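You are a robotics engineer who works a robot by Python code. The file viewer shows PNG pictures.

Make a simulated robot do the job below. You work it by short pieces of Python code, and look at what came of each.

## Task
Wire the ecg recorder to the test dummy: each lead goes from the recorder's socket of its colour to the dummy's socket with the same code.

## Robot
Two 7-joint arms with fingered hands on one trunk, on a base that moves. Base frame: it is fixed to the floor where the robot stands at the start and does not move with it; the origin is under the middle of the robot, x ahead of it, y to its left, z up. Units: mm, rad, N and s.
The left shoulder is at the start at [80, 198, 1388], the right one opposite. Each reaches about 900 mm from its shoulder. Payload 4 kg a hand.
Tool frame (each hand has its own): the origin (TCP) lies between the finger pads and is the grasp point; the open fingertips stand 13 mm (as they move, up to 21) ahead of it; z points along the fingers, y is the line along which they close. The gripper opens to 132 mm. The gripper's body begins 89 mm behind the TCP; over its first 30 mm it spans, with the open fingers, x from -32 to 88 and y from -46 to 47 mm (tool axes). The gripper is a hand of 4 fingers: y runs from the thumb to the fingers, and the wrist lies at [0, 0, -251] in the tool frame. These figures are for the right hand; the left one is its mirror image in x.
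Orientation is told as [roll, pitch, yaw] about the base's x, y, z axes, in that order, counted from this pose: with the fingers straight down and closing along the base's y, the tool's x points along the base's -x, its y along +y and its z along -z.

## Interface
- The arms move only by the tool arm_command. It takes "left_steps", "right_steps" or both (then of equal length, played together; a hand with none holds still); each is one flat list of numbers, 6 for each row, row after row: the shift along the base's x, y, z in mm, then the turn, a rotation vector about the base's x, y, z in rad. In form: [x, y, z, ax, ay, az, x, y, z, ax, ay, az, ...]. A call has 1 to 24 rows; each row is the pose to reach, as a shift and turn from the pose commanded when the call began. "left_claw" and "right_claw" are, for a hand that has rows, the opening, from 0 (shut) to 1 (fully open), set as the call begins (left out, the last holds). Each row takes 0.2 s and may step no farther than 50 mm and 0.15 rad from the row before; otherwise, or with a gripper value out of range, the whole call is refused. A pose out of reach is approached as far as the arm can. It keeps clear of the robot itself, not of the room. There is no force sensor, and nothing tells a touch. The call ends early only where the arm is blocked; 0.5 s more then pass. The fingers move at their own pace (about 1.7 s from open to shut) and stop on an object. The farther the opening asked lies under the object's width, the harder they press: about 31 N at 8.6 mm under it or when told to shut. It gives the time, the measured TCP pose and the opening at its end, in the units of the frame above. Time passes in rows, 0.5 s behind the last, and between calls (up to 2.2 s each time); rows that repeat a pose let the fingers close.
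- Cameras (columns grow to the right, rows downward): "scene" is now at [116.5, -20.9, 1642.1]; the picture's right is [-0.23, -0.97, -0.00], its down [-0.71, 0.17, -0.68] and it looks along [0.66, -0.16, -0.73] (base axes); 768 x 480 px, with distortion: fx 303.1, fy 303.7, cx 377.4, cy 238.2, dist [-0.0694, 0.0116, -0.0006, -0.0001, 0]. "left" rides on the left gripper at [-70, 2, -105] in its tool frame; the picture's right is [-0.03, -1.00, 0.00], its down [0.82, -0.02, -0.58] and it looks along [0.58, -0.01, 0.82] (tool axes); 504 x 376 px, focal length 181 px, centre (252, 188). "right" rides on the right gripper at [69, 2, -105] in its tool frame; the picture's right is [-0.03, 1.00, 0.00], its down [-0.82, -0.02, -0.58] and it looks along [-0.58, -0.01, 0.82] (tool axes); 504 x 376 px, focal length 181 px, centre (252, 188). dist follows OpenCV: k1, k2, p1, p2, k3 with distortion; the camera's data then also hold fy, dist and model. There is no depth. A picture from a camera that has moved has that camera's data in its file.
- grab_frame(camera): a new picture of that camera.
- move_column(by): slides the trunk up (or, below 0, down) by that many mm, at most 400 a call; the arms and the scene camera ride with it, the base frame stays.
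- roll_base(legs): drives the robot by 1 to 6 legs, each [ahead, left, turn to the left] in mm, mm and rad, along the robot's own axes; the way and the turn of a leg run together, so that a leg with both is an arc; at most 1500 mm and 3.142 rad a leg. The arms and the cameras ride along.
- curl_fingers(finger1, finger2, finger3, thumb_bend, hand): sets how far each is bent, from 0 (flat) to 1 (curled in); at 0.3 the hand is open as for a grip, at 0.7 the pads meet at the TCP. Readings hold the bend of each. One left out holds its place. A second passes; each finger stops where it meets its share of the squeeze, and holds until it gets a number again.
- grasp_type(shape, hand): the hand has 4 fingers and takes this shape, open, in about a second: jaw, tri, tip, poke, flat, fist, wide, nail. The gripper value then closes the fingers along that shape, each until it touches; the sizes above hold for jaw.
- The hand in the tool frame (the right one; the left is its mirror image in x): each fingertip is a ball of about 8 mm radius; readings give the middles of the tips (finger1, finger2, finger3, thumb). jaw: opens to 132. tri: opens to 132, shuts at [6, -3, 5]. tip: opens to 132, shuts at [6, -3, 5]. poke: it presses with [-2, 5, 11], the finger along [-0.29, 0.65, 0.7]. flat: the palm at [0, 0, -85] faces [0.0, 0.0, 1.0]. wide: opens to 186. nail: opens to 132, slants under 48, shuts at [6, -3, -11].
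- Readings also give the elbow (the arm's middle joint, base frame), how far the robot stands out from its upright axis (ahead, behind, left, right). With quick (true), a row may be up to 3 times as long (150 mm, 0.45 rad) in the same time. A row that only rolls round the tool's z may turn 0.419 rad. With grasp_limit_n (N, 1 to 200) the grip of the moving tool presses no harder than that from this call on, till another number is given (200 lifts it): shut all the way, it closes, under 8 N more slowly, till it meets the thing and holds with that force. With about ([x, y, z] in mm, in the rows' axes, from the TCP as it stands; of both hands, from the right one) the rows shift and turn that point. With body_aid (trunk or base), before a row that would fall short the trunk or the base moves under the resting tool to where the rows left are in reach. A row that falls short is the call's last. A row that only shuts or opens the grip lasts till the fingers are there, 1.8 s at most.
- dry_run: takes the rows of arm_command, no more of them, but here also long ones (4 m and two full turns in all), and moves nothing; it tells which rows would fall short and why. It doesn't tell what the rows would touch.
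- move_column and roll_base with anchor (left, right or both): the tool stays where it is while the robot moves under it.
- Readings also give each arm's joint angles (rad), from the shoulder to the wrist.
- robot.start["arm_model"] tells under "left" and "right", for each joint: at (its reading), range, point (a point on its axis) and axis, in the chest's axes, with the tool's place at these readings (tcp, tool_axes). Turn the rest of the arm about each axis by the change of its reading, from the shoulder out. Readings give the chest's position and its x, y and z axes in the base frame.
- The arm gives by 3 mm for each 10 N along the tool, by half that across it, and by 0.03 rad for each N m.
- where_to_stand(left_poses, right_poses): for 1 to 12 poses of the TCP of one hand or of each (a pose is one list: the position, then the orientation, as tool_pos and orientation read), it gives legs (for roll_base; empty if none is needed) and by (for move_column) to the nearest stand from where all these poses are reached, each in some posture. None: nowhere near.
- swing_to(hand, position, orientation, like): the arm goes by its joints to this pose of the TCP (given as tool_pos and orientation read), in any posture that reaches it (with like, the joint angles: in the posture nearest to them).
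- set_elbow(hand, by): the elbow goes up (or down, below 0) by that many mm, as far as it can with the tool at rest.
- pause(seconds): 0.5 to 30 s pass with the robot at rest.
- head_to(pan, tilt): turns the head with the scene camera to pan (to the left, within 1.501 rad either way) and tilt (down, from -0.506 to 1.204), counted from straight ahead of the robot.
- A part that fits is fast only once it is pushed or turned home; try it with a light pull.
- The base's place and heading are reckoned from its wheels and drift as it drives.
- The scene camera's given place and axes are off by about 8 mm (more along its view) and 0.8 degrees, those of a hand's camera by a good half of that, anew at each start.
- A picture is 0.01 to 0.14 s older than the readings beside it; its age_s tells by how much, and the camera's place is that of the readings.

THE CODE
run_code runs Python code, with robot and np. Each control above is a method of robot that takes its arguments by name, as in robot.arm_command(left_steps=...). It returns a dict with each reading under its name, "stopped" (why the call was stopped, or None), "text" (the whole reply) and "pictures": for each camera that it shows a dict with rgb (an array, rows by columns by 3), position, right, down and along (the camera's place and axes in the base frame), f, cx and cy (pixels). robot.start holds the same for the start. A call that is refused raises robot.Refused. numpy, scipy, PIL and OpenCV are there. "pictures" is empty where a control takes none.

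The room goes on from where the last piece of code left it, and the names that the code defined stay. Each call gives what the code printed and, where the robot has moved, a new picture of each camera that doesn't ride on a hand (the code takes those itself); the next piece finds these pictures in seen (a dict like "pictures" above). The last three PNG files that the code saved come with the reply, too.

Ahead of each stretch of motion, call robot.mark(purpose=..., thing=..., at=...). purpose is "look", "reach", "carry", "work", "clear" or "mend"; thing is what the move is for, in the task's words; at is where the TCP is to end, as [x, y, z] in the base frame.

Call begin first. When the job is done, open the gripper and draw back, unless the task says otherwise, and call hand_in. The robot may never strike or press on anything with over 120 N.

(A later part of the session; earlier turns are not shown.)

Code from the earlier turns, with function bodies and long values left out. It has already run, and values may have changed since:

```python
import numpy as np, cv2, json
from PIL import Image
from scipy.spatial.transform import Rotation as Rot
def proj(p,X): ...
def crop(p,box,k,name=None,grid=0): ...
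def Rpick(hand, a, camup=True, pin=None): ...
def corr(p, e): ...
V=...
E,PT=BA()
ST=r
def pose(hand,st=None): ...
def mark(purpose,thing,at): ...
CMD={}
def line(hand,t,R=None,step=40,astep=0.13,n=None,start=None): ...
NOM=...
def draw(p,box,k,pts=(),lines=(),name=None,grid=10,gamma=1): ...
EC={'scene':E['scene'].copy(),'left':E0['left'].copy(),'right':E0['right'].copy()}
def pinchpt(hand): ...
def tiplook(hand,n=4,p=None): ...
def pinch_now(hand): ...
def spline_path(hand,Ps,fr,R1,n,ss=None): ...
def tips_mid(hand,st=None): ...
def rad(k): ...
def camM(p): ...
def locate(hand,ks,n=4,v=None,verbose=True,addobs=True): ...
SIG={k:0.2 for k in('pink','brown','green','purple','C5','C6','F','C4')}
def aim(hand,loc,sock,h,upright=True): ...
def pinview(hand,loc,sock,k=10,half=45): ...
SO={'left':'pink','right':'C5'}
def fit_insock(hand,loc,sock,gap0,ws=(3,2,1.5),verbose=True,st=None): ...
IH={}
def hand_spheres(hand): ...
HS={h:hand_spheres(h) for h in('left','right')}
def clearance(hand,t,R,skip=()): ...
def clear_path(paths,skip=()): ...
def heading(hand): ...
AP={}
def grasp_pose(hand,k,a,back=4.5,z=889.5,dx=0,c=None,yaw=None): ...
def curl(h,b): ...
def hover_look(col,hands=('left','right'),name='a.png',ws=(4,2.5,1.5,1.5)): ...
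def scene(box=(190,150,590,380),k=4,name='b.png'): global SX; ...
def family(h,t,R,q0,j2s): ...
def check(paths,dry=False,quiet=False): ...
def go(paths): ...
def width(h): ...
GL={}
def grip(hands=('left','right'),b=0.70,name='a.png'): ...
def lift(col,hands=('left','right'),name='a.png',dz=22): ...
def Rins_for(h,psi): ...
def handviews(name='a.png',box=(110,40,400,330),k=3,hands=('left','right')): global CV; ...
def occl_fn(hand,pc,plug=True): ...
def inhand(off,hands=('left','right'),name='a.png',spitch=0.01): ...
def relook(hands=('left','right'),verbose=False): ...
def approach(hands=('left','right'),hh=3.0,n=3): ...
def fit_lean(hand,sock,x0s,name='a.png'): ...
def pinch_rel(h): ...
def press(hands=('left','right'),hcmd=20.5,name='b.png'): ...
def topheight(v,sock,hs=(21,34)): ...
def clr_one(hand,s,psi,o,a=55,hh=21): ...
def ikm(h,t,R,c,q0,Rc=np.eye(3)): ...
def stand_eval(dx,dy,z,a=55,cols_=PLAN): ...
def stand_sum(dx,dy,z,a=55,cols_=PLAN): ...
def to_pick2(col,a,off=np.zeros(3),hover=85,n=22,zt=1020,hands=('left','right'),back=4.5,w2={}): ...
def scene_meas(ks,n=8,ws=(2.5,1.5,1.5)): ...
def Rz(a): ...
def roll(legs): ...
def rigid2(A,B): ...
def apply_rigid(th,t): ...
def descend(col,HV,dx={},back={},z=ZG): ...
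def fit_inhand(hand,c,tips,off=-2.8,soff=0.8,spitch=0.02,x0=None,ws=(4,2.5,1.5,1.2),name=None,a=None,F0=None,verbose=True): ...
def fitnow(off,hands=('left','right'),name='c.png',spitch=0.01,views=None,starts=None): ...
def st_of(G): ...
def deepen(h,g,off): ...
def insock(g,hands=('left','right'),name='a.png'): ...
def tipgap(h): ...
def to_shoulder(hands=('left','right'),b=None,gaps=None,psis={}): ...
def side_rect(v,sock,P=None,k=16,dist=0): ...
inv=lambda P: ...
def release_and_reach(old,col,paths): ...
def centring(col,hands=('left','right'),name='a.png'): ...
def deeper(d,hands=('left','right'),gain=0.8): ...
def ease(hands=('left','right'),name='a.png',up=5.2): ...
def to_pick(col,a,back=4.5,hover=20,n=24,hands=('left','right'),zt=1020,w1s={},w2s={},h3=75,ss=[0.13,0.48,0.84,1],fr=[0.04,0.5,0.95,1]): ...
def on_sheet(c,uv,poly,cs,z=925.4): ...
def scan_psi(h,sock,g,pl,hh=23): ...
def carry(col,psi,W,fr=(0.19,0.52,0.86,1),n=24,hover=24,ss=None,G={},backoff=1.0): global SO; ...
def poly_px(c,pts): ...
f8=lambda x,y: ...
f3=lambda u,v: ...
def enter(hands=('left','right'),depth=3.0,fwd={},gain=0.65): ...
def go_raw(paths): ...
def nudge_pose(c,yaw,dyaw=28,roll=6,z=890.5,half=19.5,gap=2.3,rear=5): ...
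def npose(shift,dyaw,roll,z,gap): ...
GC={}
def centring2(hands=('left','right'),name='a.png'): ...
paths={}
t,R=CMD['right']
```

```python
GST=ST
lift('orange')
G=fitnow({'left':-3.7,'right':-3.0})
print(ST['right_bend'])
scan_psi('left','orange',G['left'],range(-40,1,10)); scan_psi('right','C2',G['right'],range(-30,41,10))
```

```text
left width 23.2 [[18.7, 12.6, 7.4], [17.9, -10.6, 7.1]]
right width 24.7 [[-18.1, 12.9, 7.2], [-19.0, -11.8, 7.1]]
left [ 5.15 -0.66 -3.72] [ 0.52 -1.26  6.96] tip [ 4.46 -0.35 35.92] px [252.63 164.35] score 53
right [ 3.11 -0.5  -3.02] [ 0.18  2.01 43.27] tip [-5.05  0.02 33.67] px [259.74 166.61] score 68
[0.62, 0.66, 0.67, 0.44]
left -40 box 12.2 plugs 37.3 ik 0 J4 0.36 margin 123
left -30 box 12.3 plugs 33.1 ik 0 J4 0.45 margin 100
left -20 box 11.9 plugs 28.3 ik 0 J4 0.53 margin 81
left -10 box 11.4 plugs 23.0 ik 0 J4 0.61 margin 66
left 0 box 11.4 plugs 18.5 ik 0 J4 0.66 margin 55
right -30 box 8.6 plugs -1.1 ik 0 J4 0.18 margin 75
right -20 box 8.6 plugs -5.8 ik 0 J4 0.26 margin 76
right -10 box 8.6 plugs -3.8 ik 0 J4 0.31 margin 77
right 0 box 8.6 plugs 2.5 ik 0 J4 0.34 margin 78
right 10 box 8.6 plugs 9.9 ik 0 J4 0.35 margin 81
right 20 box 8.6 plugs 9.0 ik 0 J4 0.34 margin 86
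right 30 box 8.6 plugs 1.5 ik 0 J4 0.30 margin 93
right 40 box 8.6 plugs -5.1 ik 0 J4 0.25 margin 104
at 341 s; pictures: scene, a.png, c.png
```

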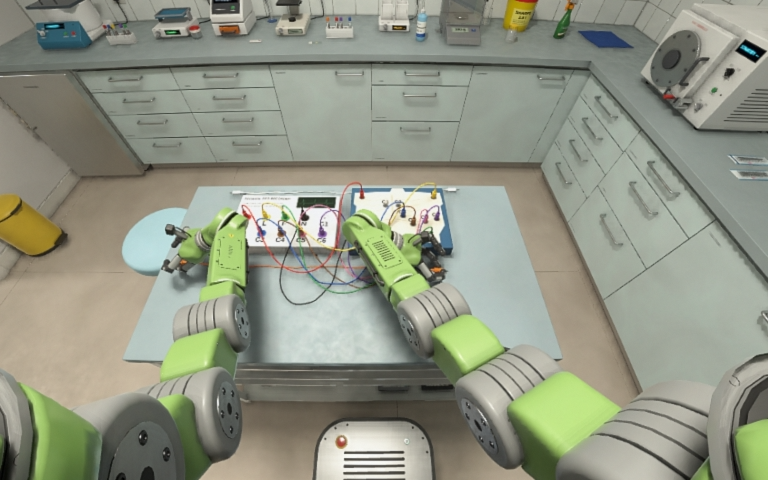

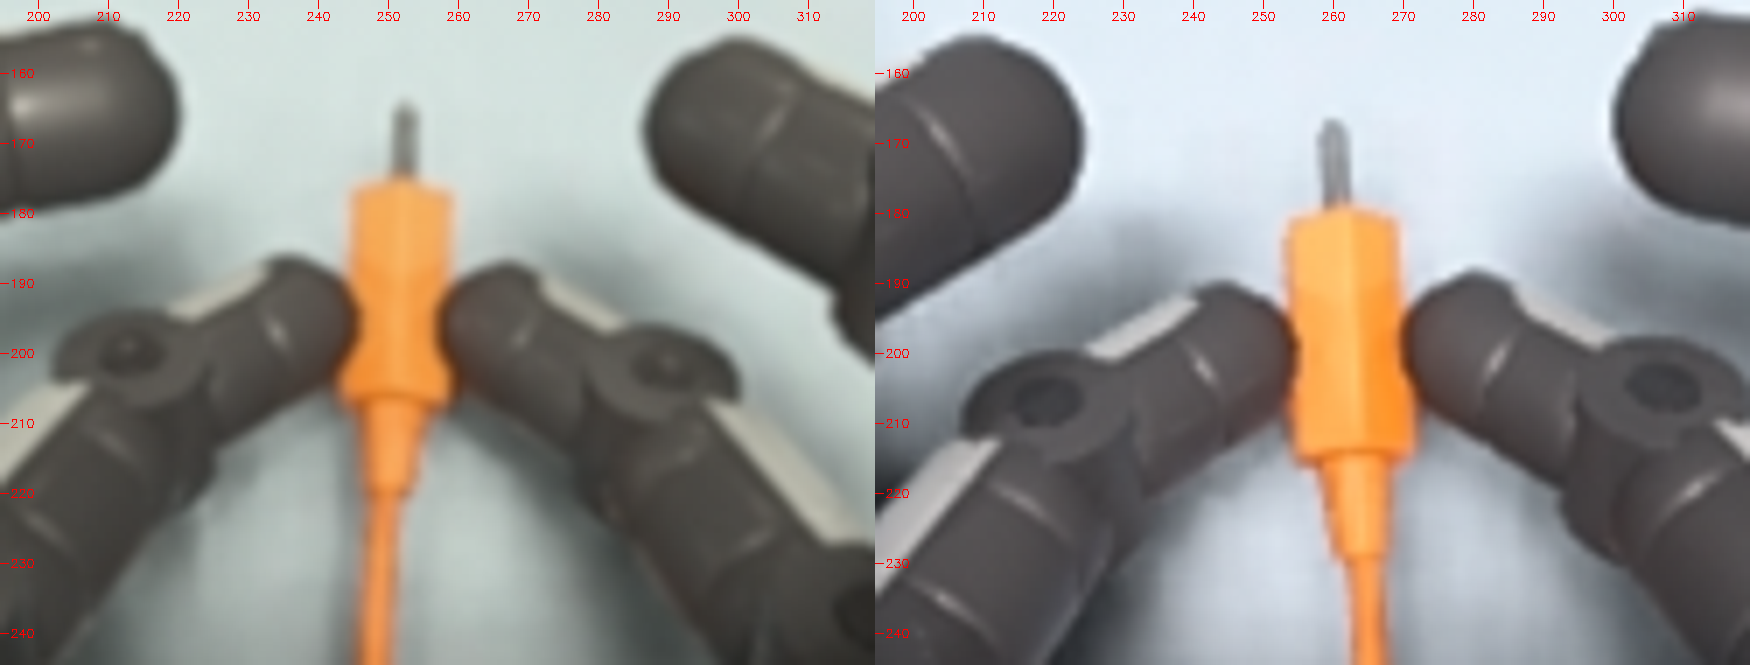

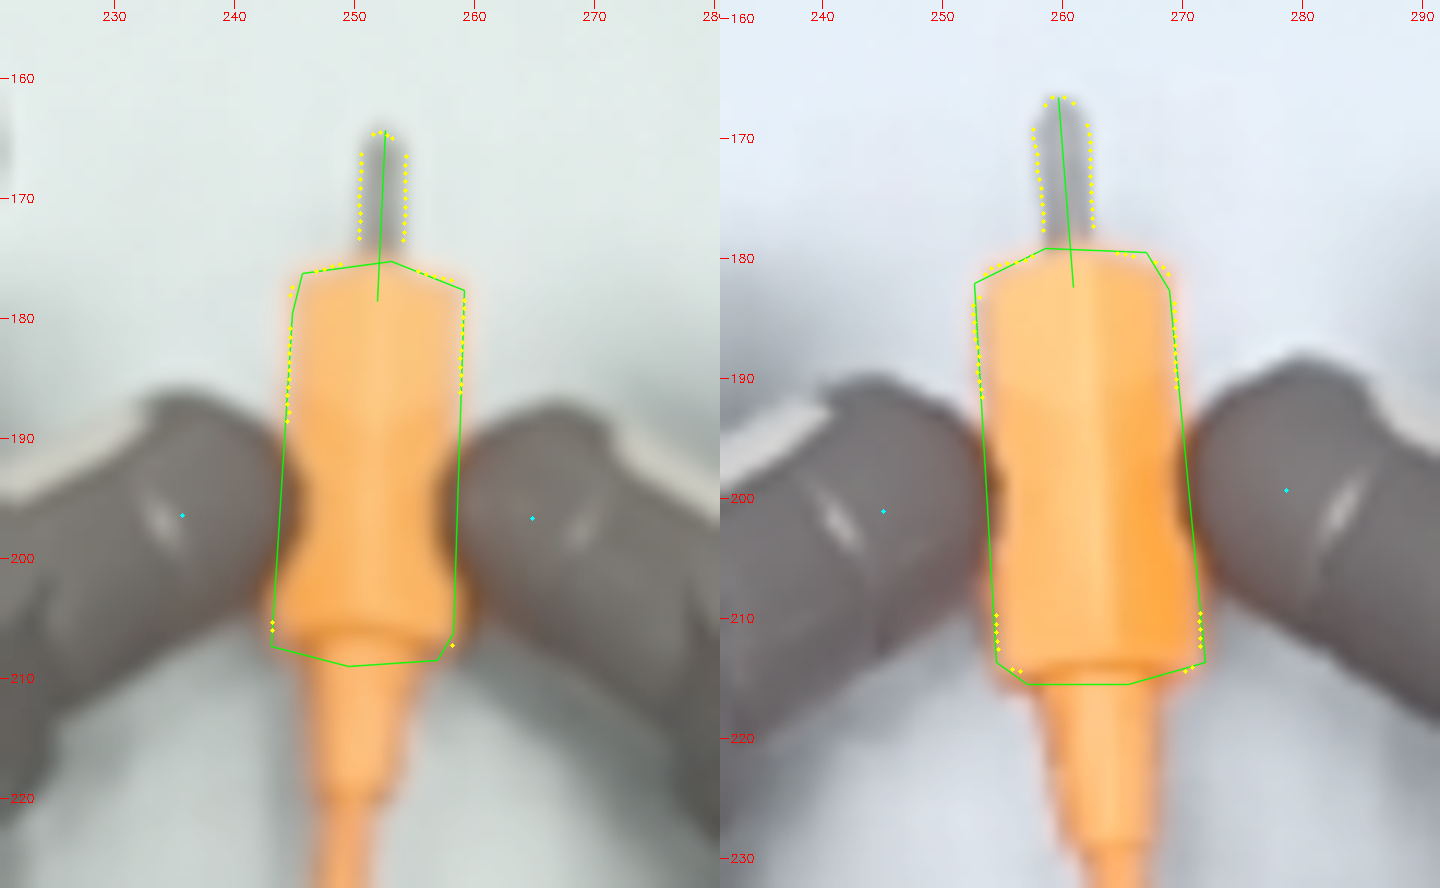

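```python
PL,PR=pinch_now('left'),pinch_now('right'); print(PL,PR,np.linalg.norm(PL-PR))
sp=np.linalg.norm(PL-PR)
RL=Rpick('left',AP['left'],pin=Rz(np.radians(2))@np.array([0,1.,0])); RR=Rpick('right',AP['right'],pin=Rz(np.radians(-2))@np.array([0,-1.,0]))
eL=np.array([738,349,945.]); eR=np.array([728,349-sp+0.5,945.])
paths={'left':spline_path('left',[(PL+eL)/2-[0,0,8],eL],[0.5,1],RL,8),'right':spline_path('right',[(PR+eR)/2-[0,0,8],eR],[0.5,1],RR,8)}
print([round(float(np.linalg.norm((a[0]+a[1]@pinchpt('left'))-(b[0]+b[1]@pinchpt('right')))),1) for a,b in zip(paths['left'],paths['right'])])
clear_path(paths); ok=check(paths,True); print(ok)
if ok:
    mark('carry','orange lead',paths['left'][-1][0]); curl('right',0.70); print(width('right'),tips_mid('right').tolist())
    go(paths); print([round(width(h),1) for h in CMD])
    Image.fromarray(np.hstack([crop(tiplook(h),(195,150,320,245),7,None,10) for h in CMD])).save('a.png')
    scene((130,150,520,360),4)
```

```text
[879.72 353.21 910.29] [ 847.91 -378.48  912.1 ] 732.3834265626605
[732.3, 732.2, 732.1, 732.1, 732.0, 732.0, 732.0, 732.0]
left {'table': '23@0', 'box': '46@0', 'plugs': '97@0'}
right {'table': '25@0', 'box': '23@0', 'plugs': '39@0'}
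hands apart 212
left 8 step 19 0.004 ik 0.0 min [ 0.31 -0.29  0.5   0.63 -0.59 -1.56 -2.94] max [ 0.4   0.29  0.82  1.1  -0.49 -1.47 -2.75] end [ 0.4  -0.29  0.82  1.1  -0.49 -1.56 -2.94] | trunk margin 28 row 8
right 8 step 17 0.011 ik 0.3 min [-0.57 -0.24  0.36  0.59  0.1  -2.86 -1.7 ] max [-0.45  0.44  0.96  0.9   0.4  -2.46 -1.48] end [-0.57 -0.24  0.96  0.85  0.4  -2.86 -1.48] | trunk margin 63 row 4
every row is in reach
True
24.872876793808953 [[-17.4, 17.7, 8.1], [-17.8, -7.0, 5.2]]
[23.2, 25.2]
at 345 s; pictures: scene, a.png, b.png
```

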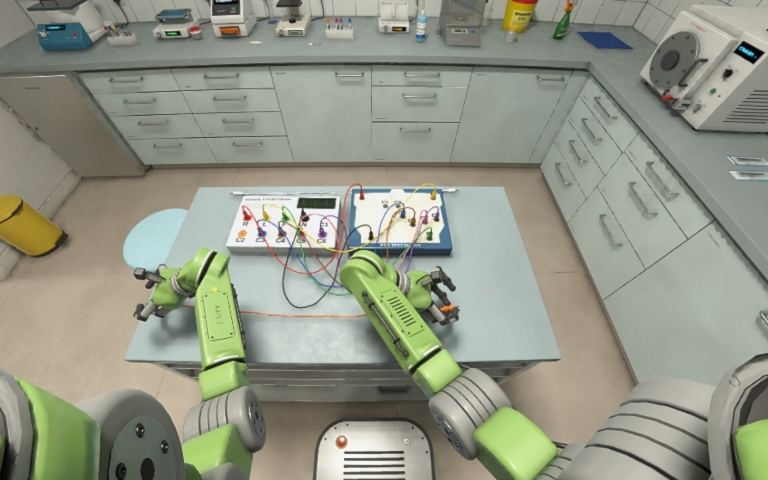

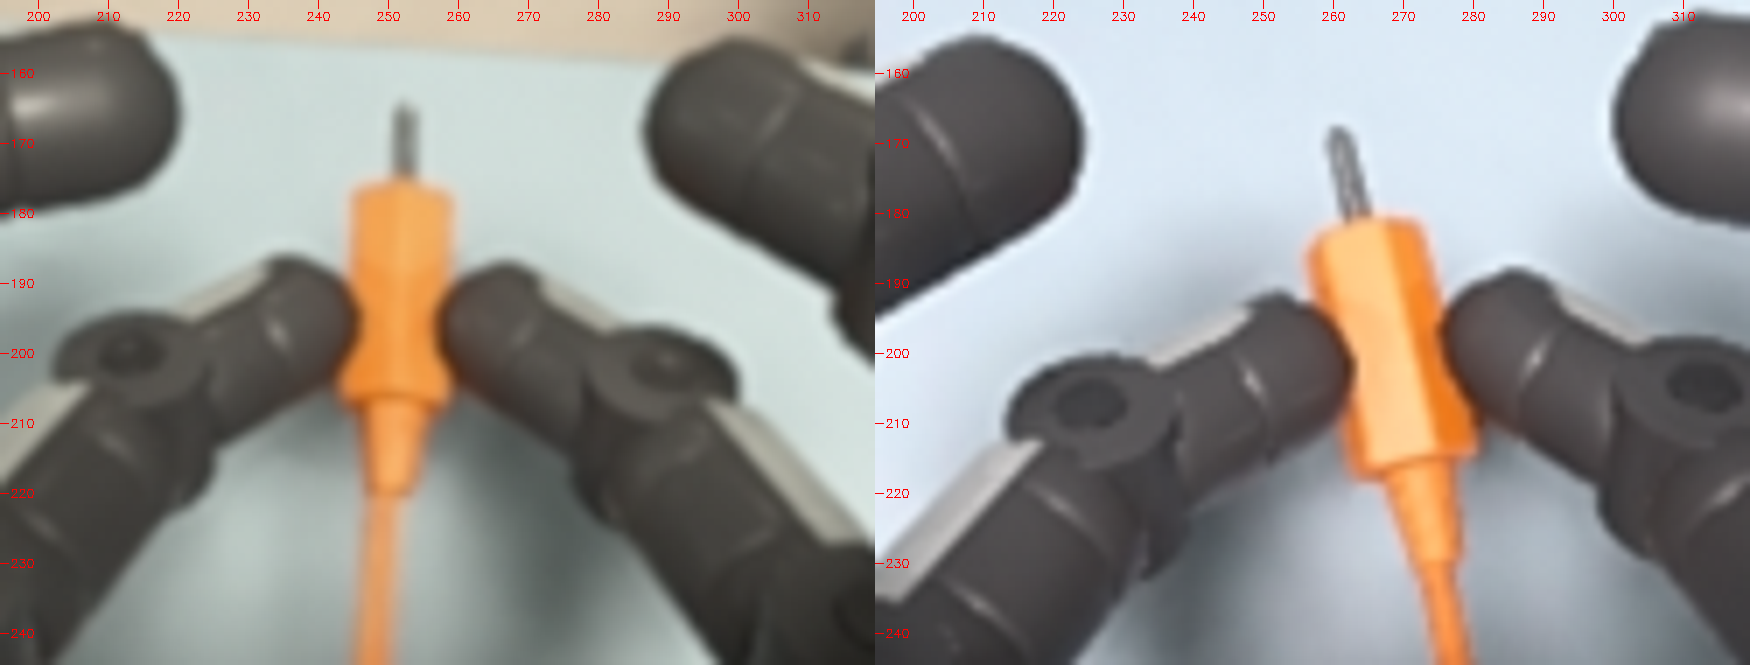

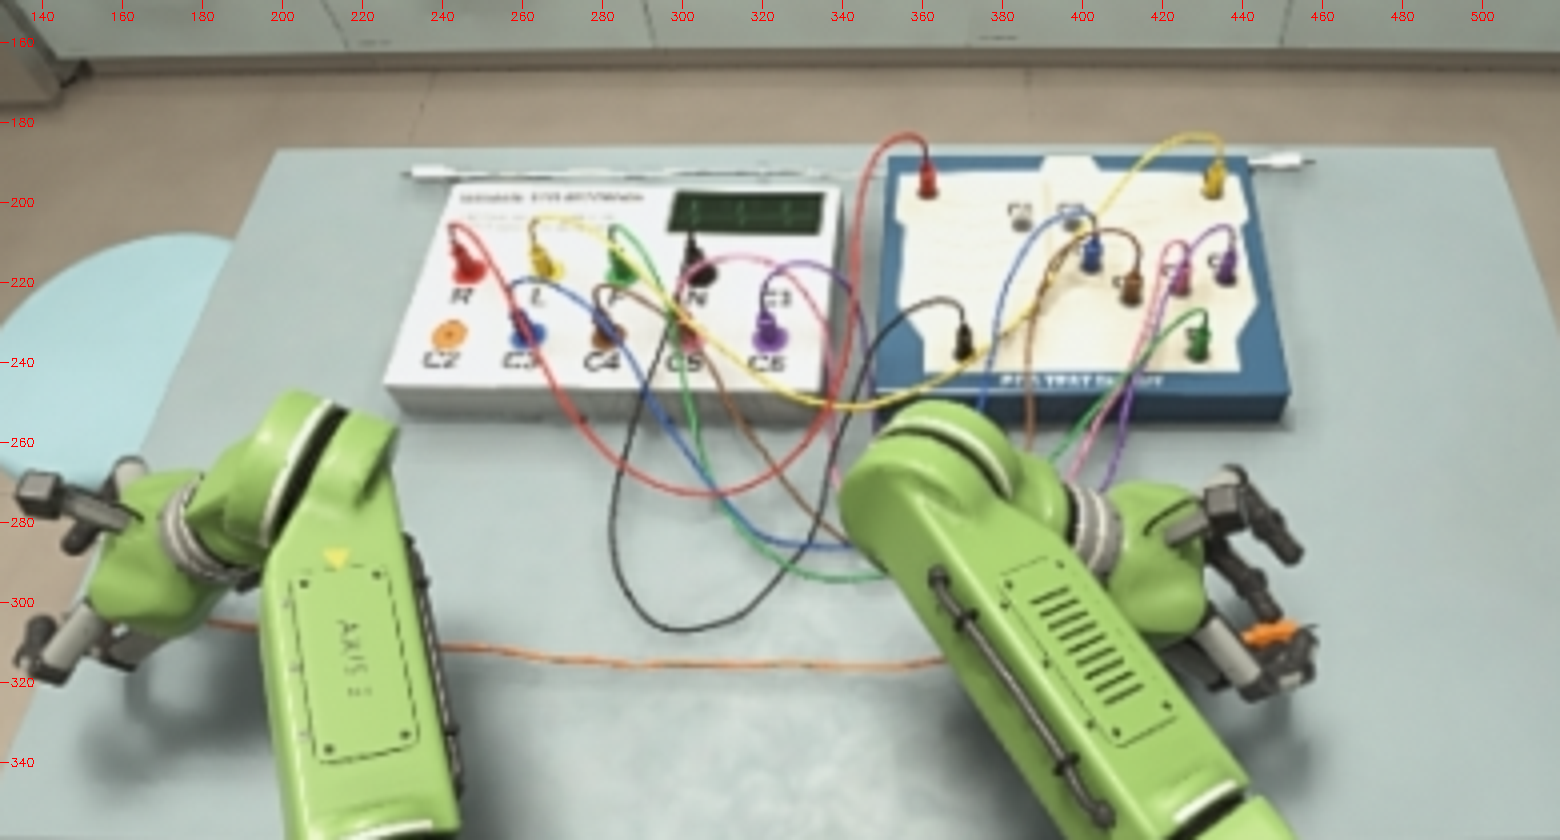

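```python
G=fitnow({'left':-3.7,'right':-3.3})
scan_psi('right','C2',G['right'],list(range(-80,-29,10))+[-5,0,5,10,15,20,25,30,50,60,70])
print(PT['s_C2'],PT['s_C3'],PT['s_C1'],PT['s_C4'],rad('C2'),SIG)
```

```text
left [ 5.14 -0.73 -3.72] [ 0.21 -1.19  7.23] tip [ 4.3  -0.38 35.84] px [252.67 164.23] score 51
right [ 2.33  0.24 -3.1 ] [-0.22  9.86 22.9 ] tip [-5.16  0.57 31.23] px [260.55 168.19] score 61
right -80 box 2.0 plugs 1.1 ik 86 J4 0.05 margin 70
right -70 box 2.0 plugs -4.6 ik 51 J4 0.15 margin 71
right -60 box 2.0 plugs -7.8 ik 19 J4 0.23 margin 72
right -50 box 2.0 plugs -5.7 ik 0 J4 0.15 margin 74
right -40 box 2.0 plugs -1.5 ik 0 J4 0.20 margin 75
right -30 box 2.0 plugs -2.4 ik 0 J4 0.27 margin 75
right -5 box 2.0 plugs 0.9 ik 0 J4 0.35 margin 79
right 0 box 2.0 plugs 1.3 ik 0 J4 0.35 margin 80
right 5 box 2.0 plugs 0.0 ik 0 J4 0.34 margin 83
right 10 box 2.0 plugs 1.9 ik 0 J4 0.33 margin 86
right 15 box 2.0 plugs 6.6 ik 0 J4 0.31 margin 89
right 20 box 2.0 plugs 5.1 ik 0 J4 0.29 margin 94
right 25 box 2.0 plugs 1.3 ik 0 J4 0.26 margin 99
right 30 box 2.0 plugs -2.5 ik 0 J4 0.23 margin 106
right 50 box 2.0 plugs -8.0 ik 20 J4 0.17 margin 141
right 60 box 2.0 plugs -2.1 ik 49 J4 0.19 margin 143
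right 70 box 2.0 plugs 4.7 ik 86 J4 0.12 margin 145
[1072.48 -278.72  925.44] [1030.4  -290.69  925.44] [1072.58 -238.6   925.44] [ 998.04 -318.49  925.44] 8.95 {'pink': 0.2, 'brown': 0.2, 'green': 0.2, 'purple': 0.2, 'C5': 0.2, 'C6': 0.2, 'F': 0.2, 'C4': 0.2}
at 345 s; pictures: c.png
```

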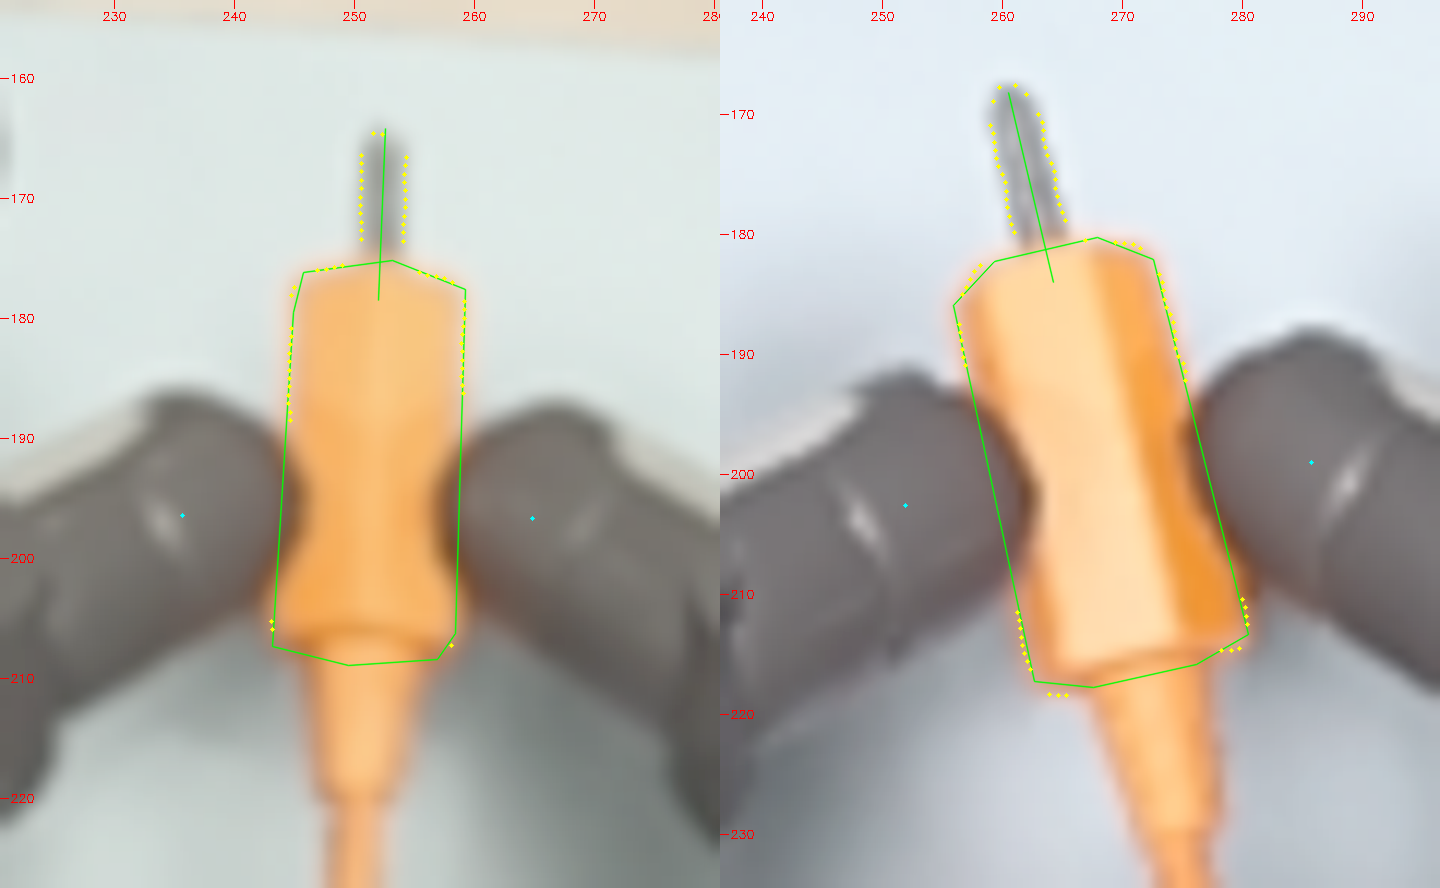

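```python
h='right'; g=G[h]; m=corr(NOM[h],EC[h])
for ps in (8,12,16,19,21,23,25):
    R=Rins_for(h,ps); e=R@g['F'][:,0]; ax=np.cross(e,[0,0,-1.]); R=Rot.from_rotvec(ax/np.linalg.norm(ax)*np.arcsin(np.linalg.norm(ax))).as_matrix()@R
    s='psi %d'%ps
    for hh in (24,3,-5):
        t=PT['s_C2']+[0,0,hh]-R@g['tip']; o=t+R@m['position']; d=PT['s_C2']-o; dist=np.linalg.norm(d[:2]); u=d[:2]/dist; n2=np.array([-u[1],u[0]]); r3=(PT['s_C3']-o)[:2]
        c=clearance(h,t,R); s+=' | h%d camz %.0f C3 at %.1f +-%.1f  box %.1f pl %.1f'%(hh,o[2]-925.4,(r3@n2)/(r3@u)*dist,5.8/(r3@u)*dist,c['box'],c['plugs'])
    print(s)
P=t+HS[h][:,:3]@R.T; print([(i,round(float(z),1)) for i,z in enumerate(P[:,2]-HS[h][:,3]-925.4) if z<16])
```

```text
psi 8 | h24 camz 89 C3 at -0.6 +-8.7  box 33.5 pl 17.5 | h3 camz 68 C3 at -0.6 +-8.7  box 12.5 pl 10.0 | h-5 camz 60 C3 at -0.6 +-8.7  box 4.5 pl 2.8
psi 12 | h24 camz 89 C3 at 4.0 +-8.7  box 33.5 pl 19.9 | h3 camz 68 C3 at 4.0 +-8.7  box 12.5 pl 11.6 | h-5 camz 60 C3 at 4.0 +-8.7  box 4.5 pl 5.2
psi 16 | h24 camz 89 C3 at 8.5 +-8.7  box 33.5 pl 22.2 | h3 camz 68 C3 at 8.5 +-8.7  box 12.5 pl 8.8 | h-5 camz 60 C3 at 8.5 +-8.7  box 4.5 pl 8.2
psi 19 | h24 camz 89 C3 at 11.9 +-8.7  box 33.5 pl 21.0 | h3 camz 68 C3 at 11.9 +-8.7  box 12.5 pl 6.6 | h-5 camz 60 C3 at 11.9 +-8.7  box 4.5 pl 5.9
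psi 21 | h24 camz 89 C3 at 14.0 +-8.6  box 33.5 pl 20.3 | h3 camz 68 C3 at 14.0 +-8.6  box 12.5 pl 5.1 | h-5 camz 60 C3 at 14.0 +-8.6  box 4.5 pl 4.3
psi 23 | h24 camz 89 C3 at 16.2 +-8.6  box 33.5 pl 19.7 | h3 camz 68 C3 at 16.2 +-8.6  box 12.5 pl 3.7 | h-5 camz 60 C3 at 16.2 +-8.6  box 4.5 pl 2.8
psi 25 | h24 camz 89 C3 at 18.3 +-8.6  box 33.5 pl 19.2 | h3 camz 68 C3 at 18.3 +-8.6  box 12.5 pl 2.3 | h-5 camz 60 C3 at 18.3 +-8.6  box 4.5 pl 1.3
[(12, 12.5), (13, 15.6), (24, 13.6), (36, 4.5), (37, 7.9), (38, 11.3), (39, 14.7), (40, 14.7)]
at 345 s; pictures: none, as the robot has not moved
```

```python
W={'left':[[772,315,1010],[868,240,1065],[952,196,1020]],'right':[[780,-358,1020],[925,-322,1090],[1058,-285,1045]]}
paths=carry('orange',{'left':-22,'right':19},W,G=G,fr=(0.19,0.54,0.9,1))
clear_path(paths); ok=check(paths,True); print(ok)
print([round(float(np.linalg.norm((a[0]+a[1]@pinchpt('left'))-(b[0]+b[1]@pinchpt('right'))))) for a,b in zip(paths['left'],paths['right'])])
if ok:
    mark('carry','orange lead',paths['left'][-1][0]); go(paths)
    print({h:round(width(h),1) for h in CMD})
    handviews(); scene((190,130,480,340),6)
```

```text
left {'table': '68@0', 'box': '43@23', 'plugs': '45@23'}
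right {'table': '69@0', 'box': '33@23', 'plugs': '21@23'}
hands apart 216
left 24 step 24 0.132 ik 0.4 min [ 0.4  -0.26  0.79  0.71 -0.43 -2.32 -2.94] max [ 0.55  0.17  1.13  1.18  0.96 -1.62 -1.93] end [ 0.55  0.15  0.85  0.72  0.96 -1.65 -2.  ] | trunk margin 32 row 1
right 24 step 30 0.140 ik 0.1 min [-0.57 -0.28  0.54  0.47  0.42 -2.86 -1.49] max [-0.05  0.52  1.38  0.79  0.79 -1.33 -1.27] end [-0.05  0.45  0.54  0.65  0.7  -1.33 -1.49] | trunk margin 63 row 7
every row is in reach
True
[726, 717, 708, 697, 685, 673, 658, 640, 620, 600, 582, 565, 550, 534, 519, 506, 497, 493, 492, 491, 490, 489, 489, 489]
{'left': 22.2, 'right': 25.2}
at 350 s; pictures: scene, a.png, b.png
```

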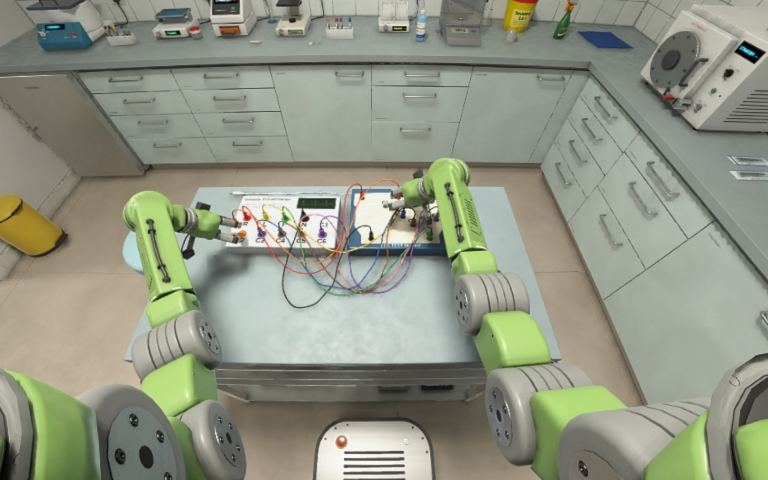

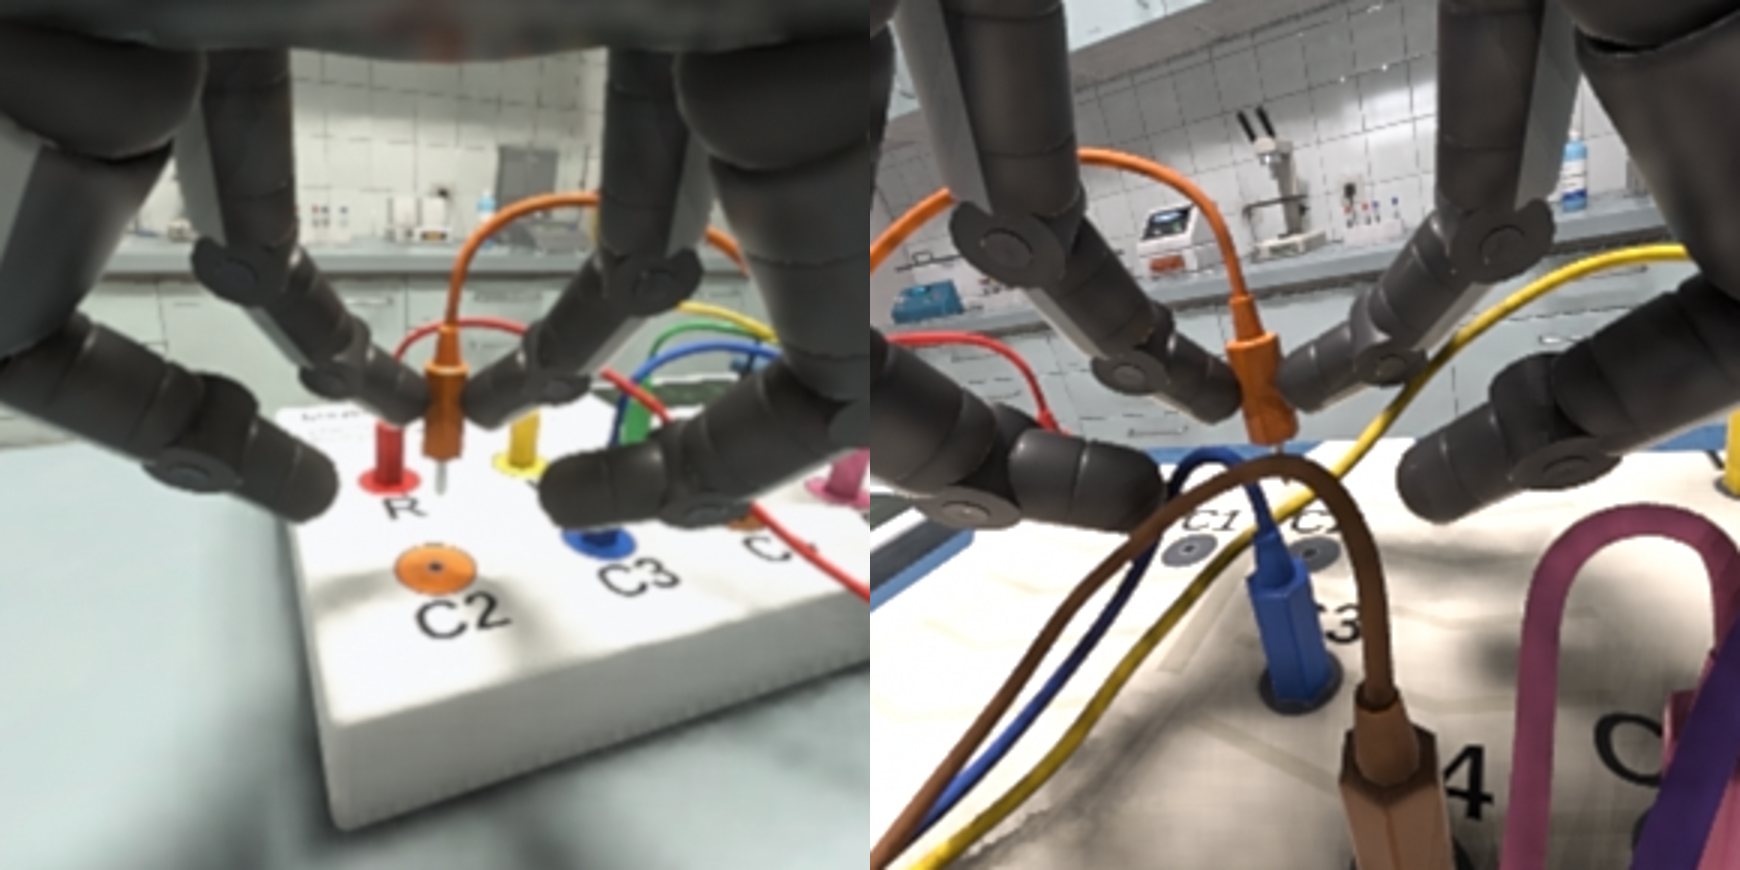

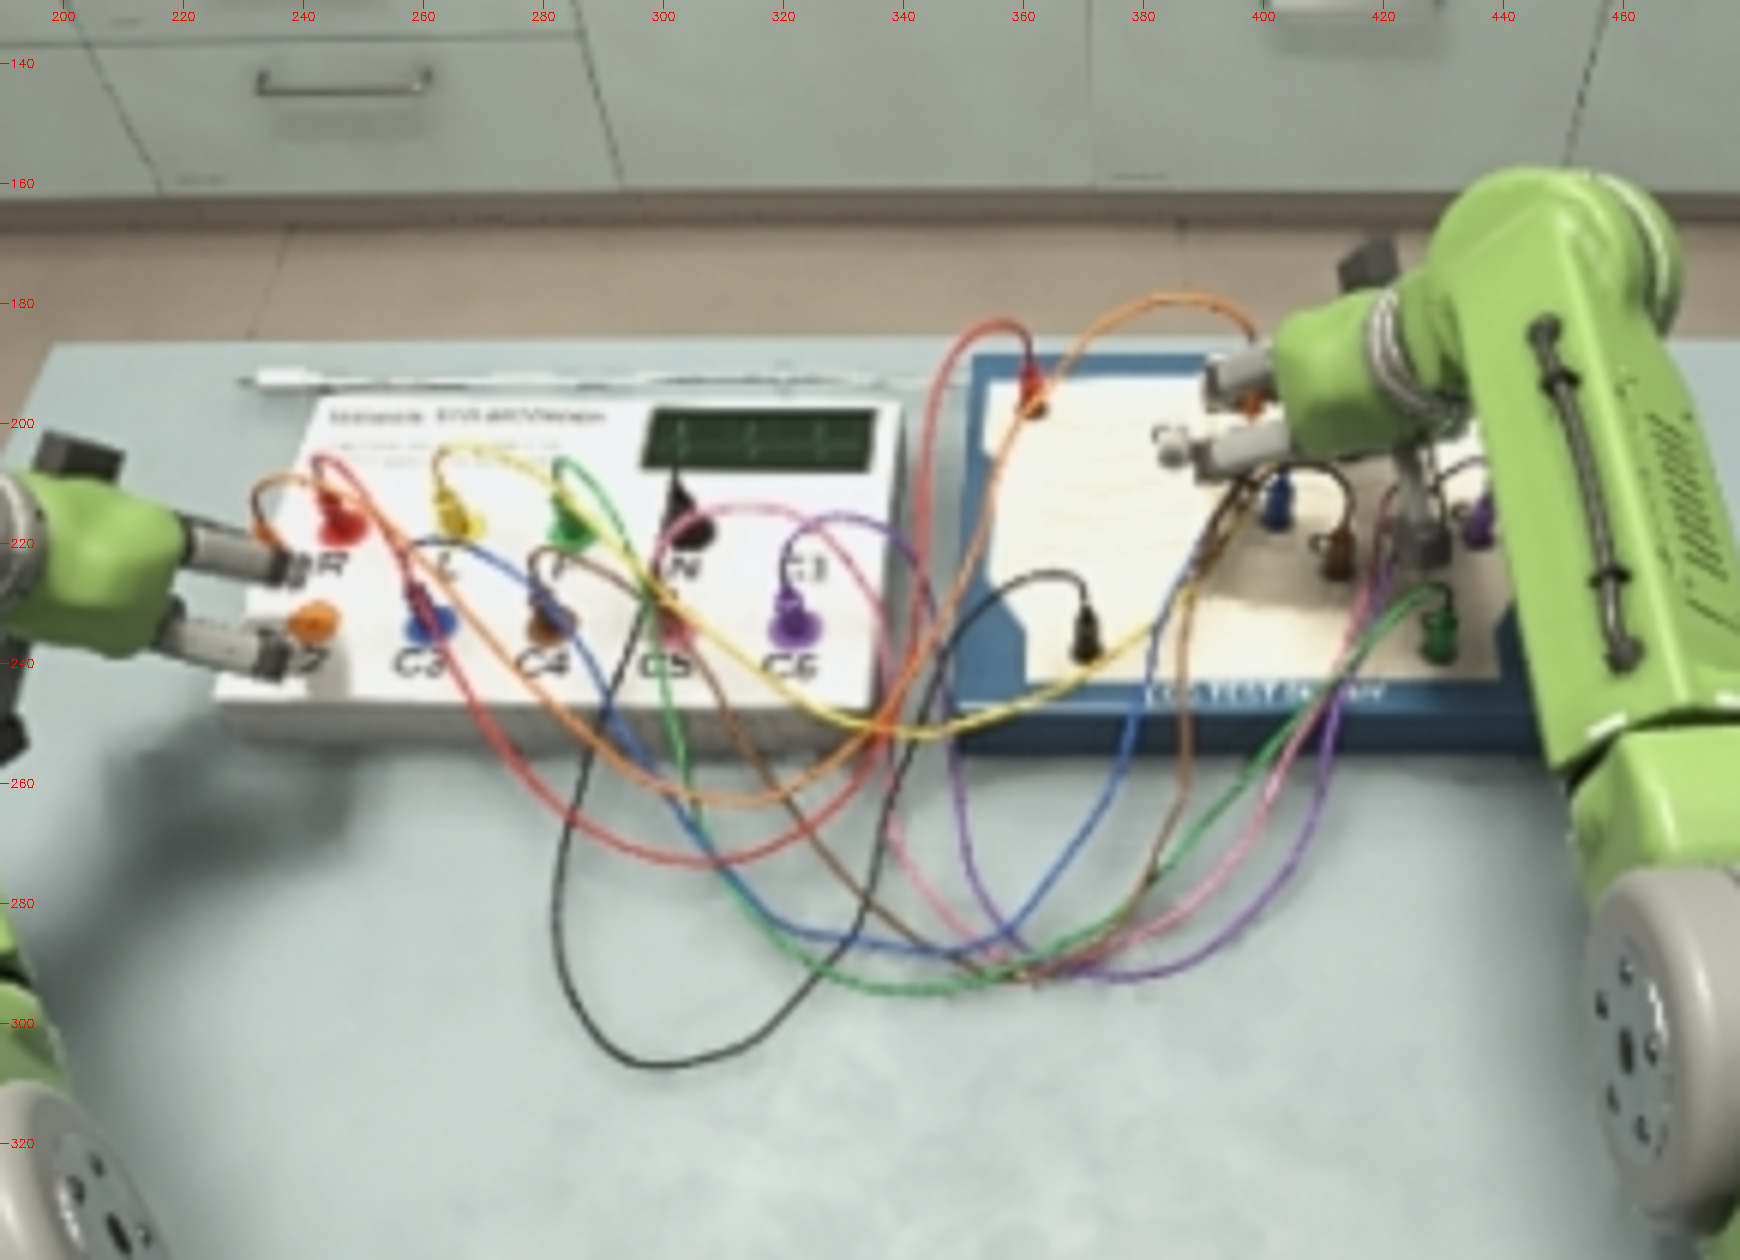

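```python
G2=fitnow({'left':-3.7,'right':-3.1},views=CV,starts=st_of(G),name='a.png')
RG={'left':['orange'],'right':['C2','C1']}
LO={h:locate(h,RG[h],v=CV[h]) for h in SO}
IH.update(G2)
for h in SO: aim(h,LO[h],SO[h],3)
c=LO['right']['cam']; 
Image.fromarray(draw(c,(225,120,315,220),14,[(q,(255,0,0)) for q in LO['right']['Q'].values()]+[(proj(c,PT['s_C2']),(0,255,0)),(proj(c,PT['s_C1']),(0,255,0))],[],gamma=0.8)).save('b.png')
```

```text
left [ 4.33  0.27 -3.76] [ 0.3  -2.31  6.52] tip [ 4.67 -0.47 35.42] px [252.75 164.83] score 45
right [ 2.51 -0.06 -3.22] [ 0.43 10.46 19.66] tip [-5.46  0.55 31.59] px [260.5  168.29] score 45
L161 dv [-0.23 -0.12  0.1 ] n {'orange': 36} {'orange': [0.0, 0.0]} t-cmd [ 0.53 -0.76  2.18]
R162 dv [ 0.18  1.14 -0.2 ] n {'C2': 16, 'C1': 36} {'C1': [0.14, -0.23]} t-cmd [-0.23  1.79 -0.45]
left orange tip: fwd -0.29 left -0.38 up 26.61  tilt fwd -0.3 left 1.2 deg
right C2 tip: fwd 0.23 left 1.74 up 23.38  tilt fwd 0.4 left -0.9 deg
at 350 s; pictures: a.png, b.png
```

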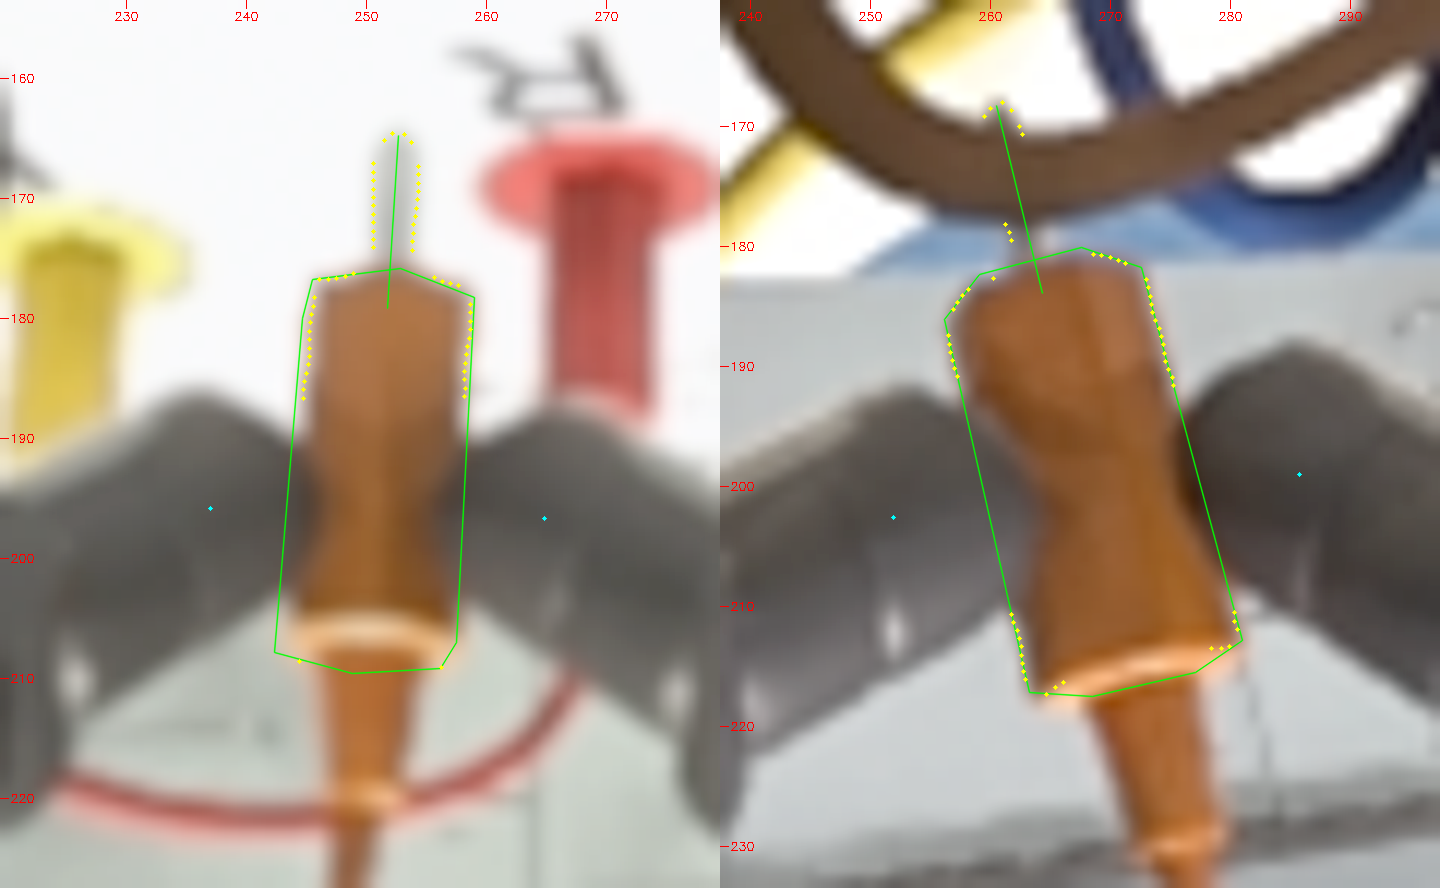

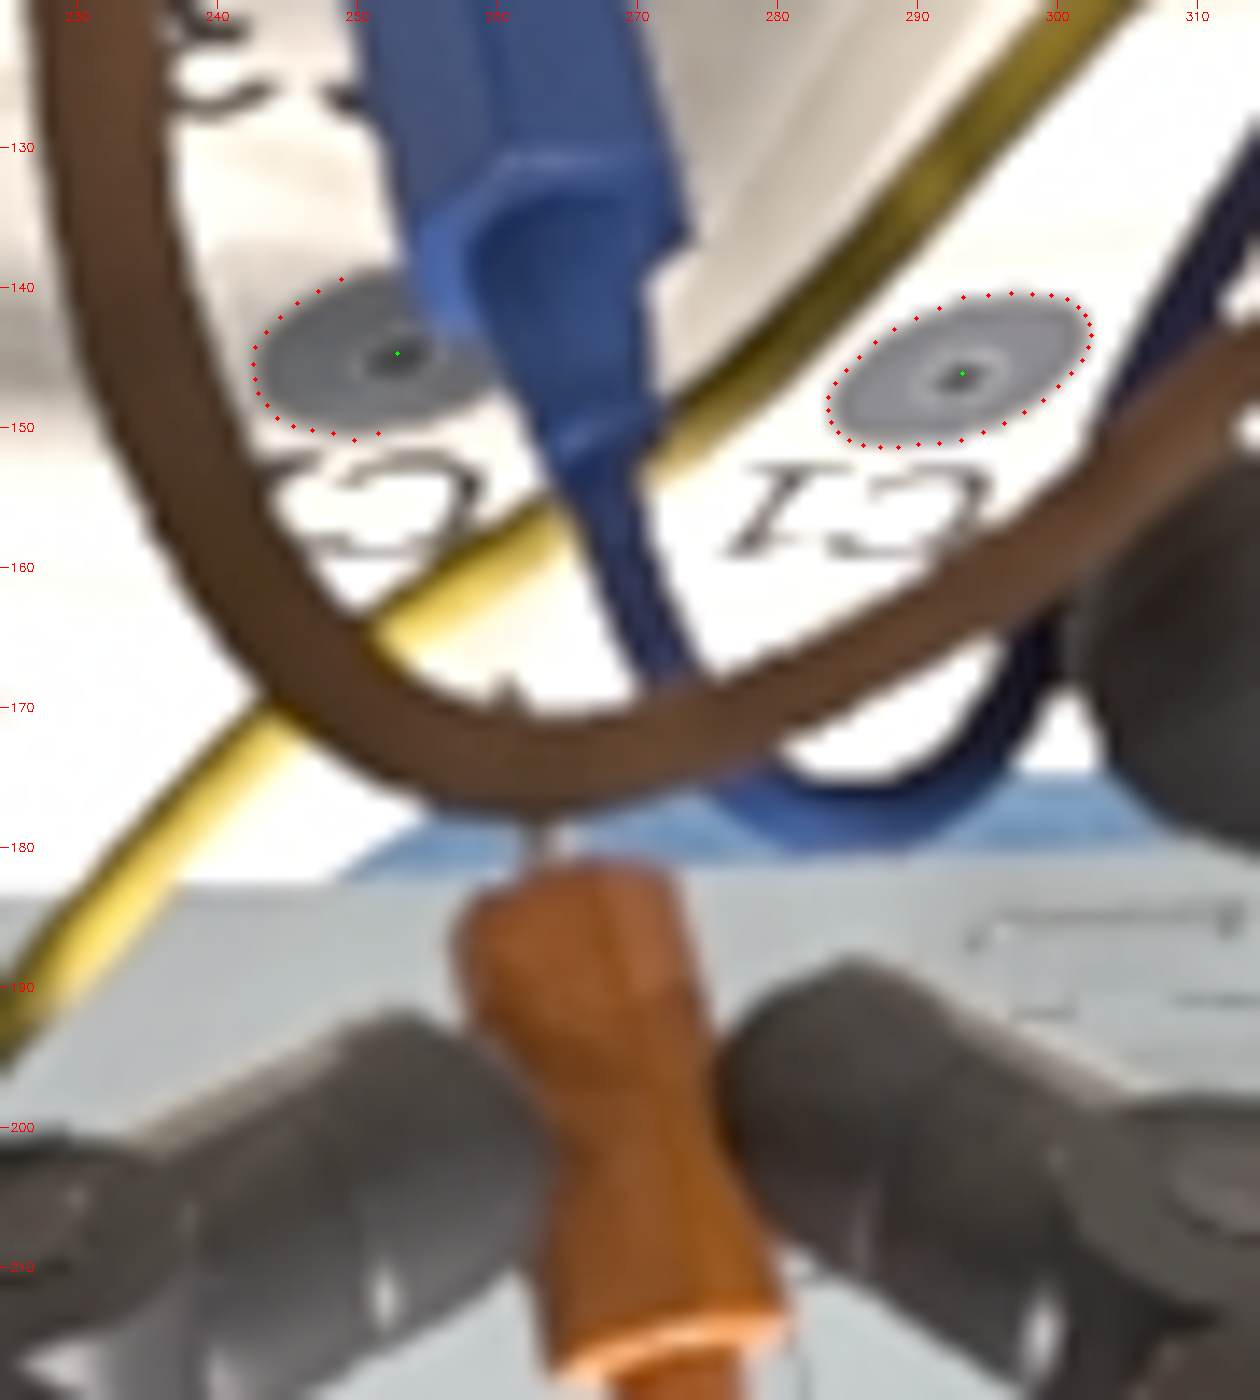

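```python
ims=[V['L143'][2],V['L147'][2],GL['left'],V['L161'][2]]
Image.fromarray(np.hstack([crop(dict(rgb=(255*(p['rgb']/255.)**0.6).astype(np.uint8)),(228,158,276,226),10,None,10) for p in ims])).save('a.png')
def fshift(p0,p1,box):
    x0,y0,x1,y1=box; k=8
    A=cv2.resize(p0['rgb'].astype(np.float32).mean(2)[y0:y1,x0:x1],None,fx=k,fy=k,interpolation=cv2.INTER_CUBIC)
    B=cv2.resize(p1['rgb'].astype(np.float32).mean(2)[y0-3:y1+3,x0-3:x1+3],None,fx=k,fy=k,interpolation=cv2.INTER_CUBIC)
    r=cv2.matchTemplate(B,A,cv2.TM_CCOEFF_NORMED); j,i=np.unravel_index(r.argmax(),r.shape); return (i/k-3,j/k-3,round(float(r.max()),2))
for p in ims[1:]: print(fshift(ims[0],p,(212,196,240,216)),fshift(ims[0],p,(262,196,292,216)))
print(tips_mid('left'))
```

```text
(np.float64(0.0), np.float64(0.25), 0.98) (np.float64(0.25), np.float64(0.5), 0.99)
(np.float64(0.875), np.float64(1.25), 0.84) (np.float64(-2.75), np.float64(3.0), 0.85)
(np.float64(0.25), np.float64(-0.125), 0.98) (np.float64(-0.875), np.float64(-0.25), 0.95)
[[ 18.4  11.6   7.8]
 [ 17.9 -10.6   7.1]]
at 350 s; pictures: a.png
```

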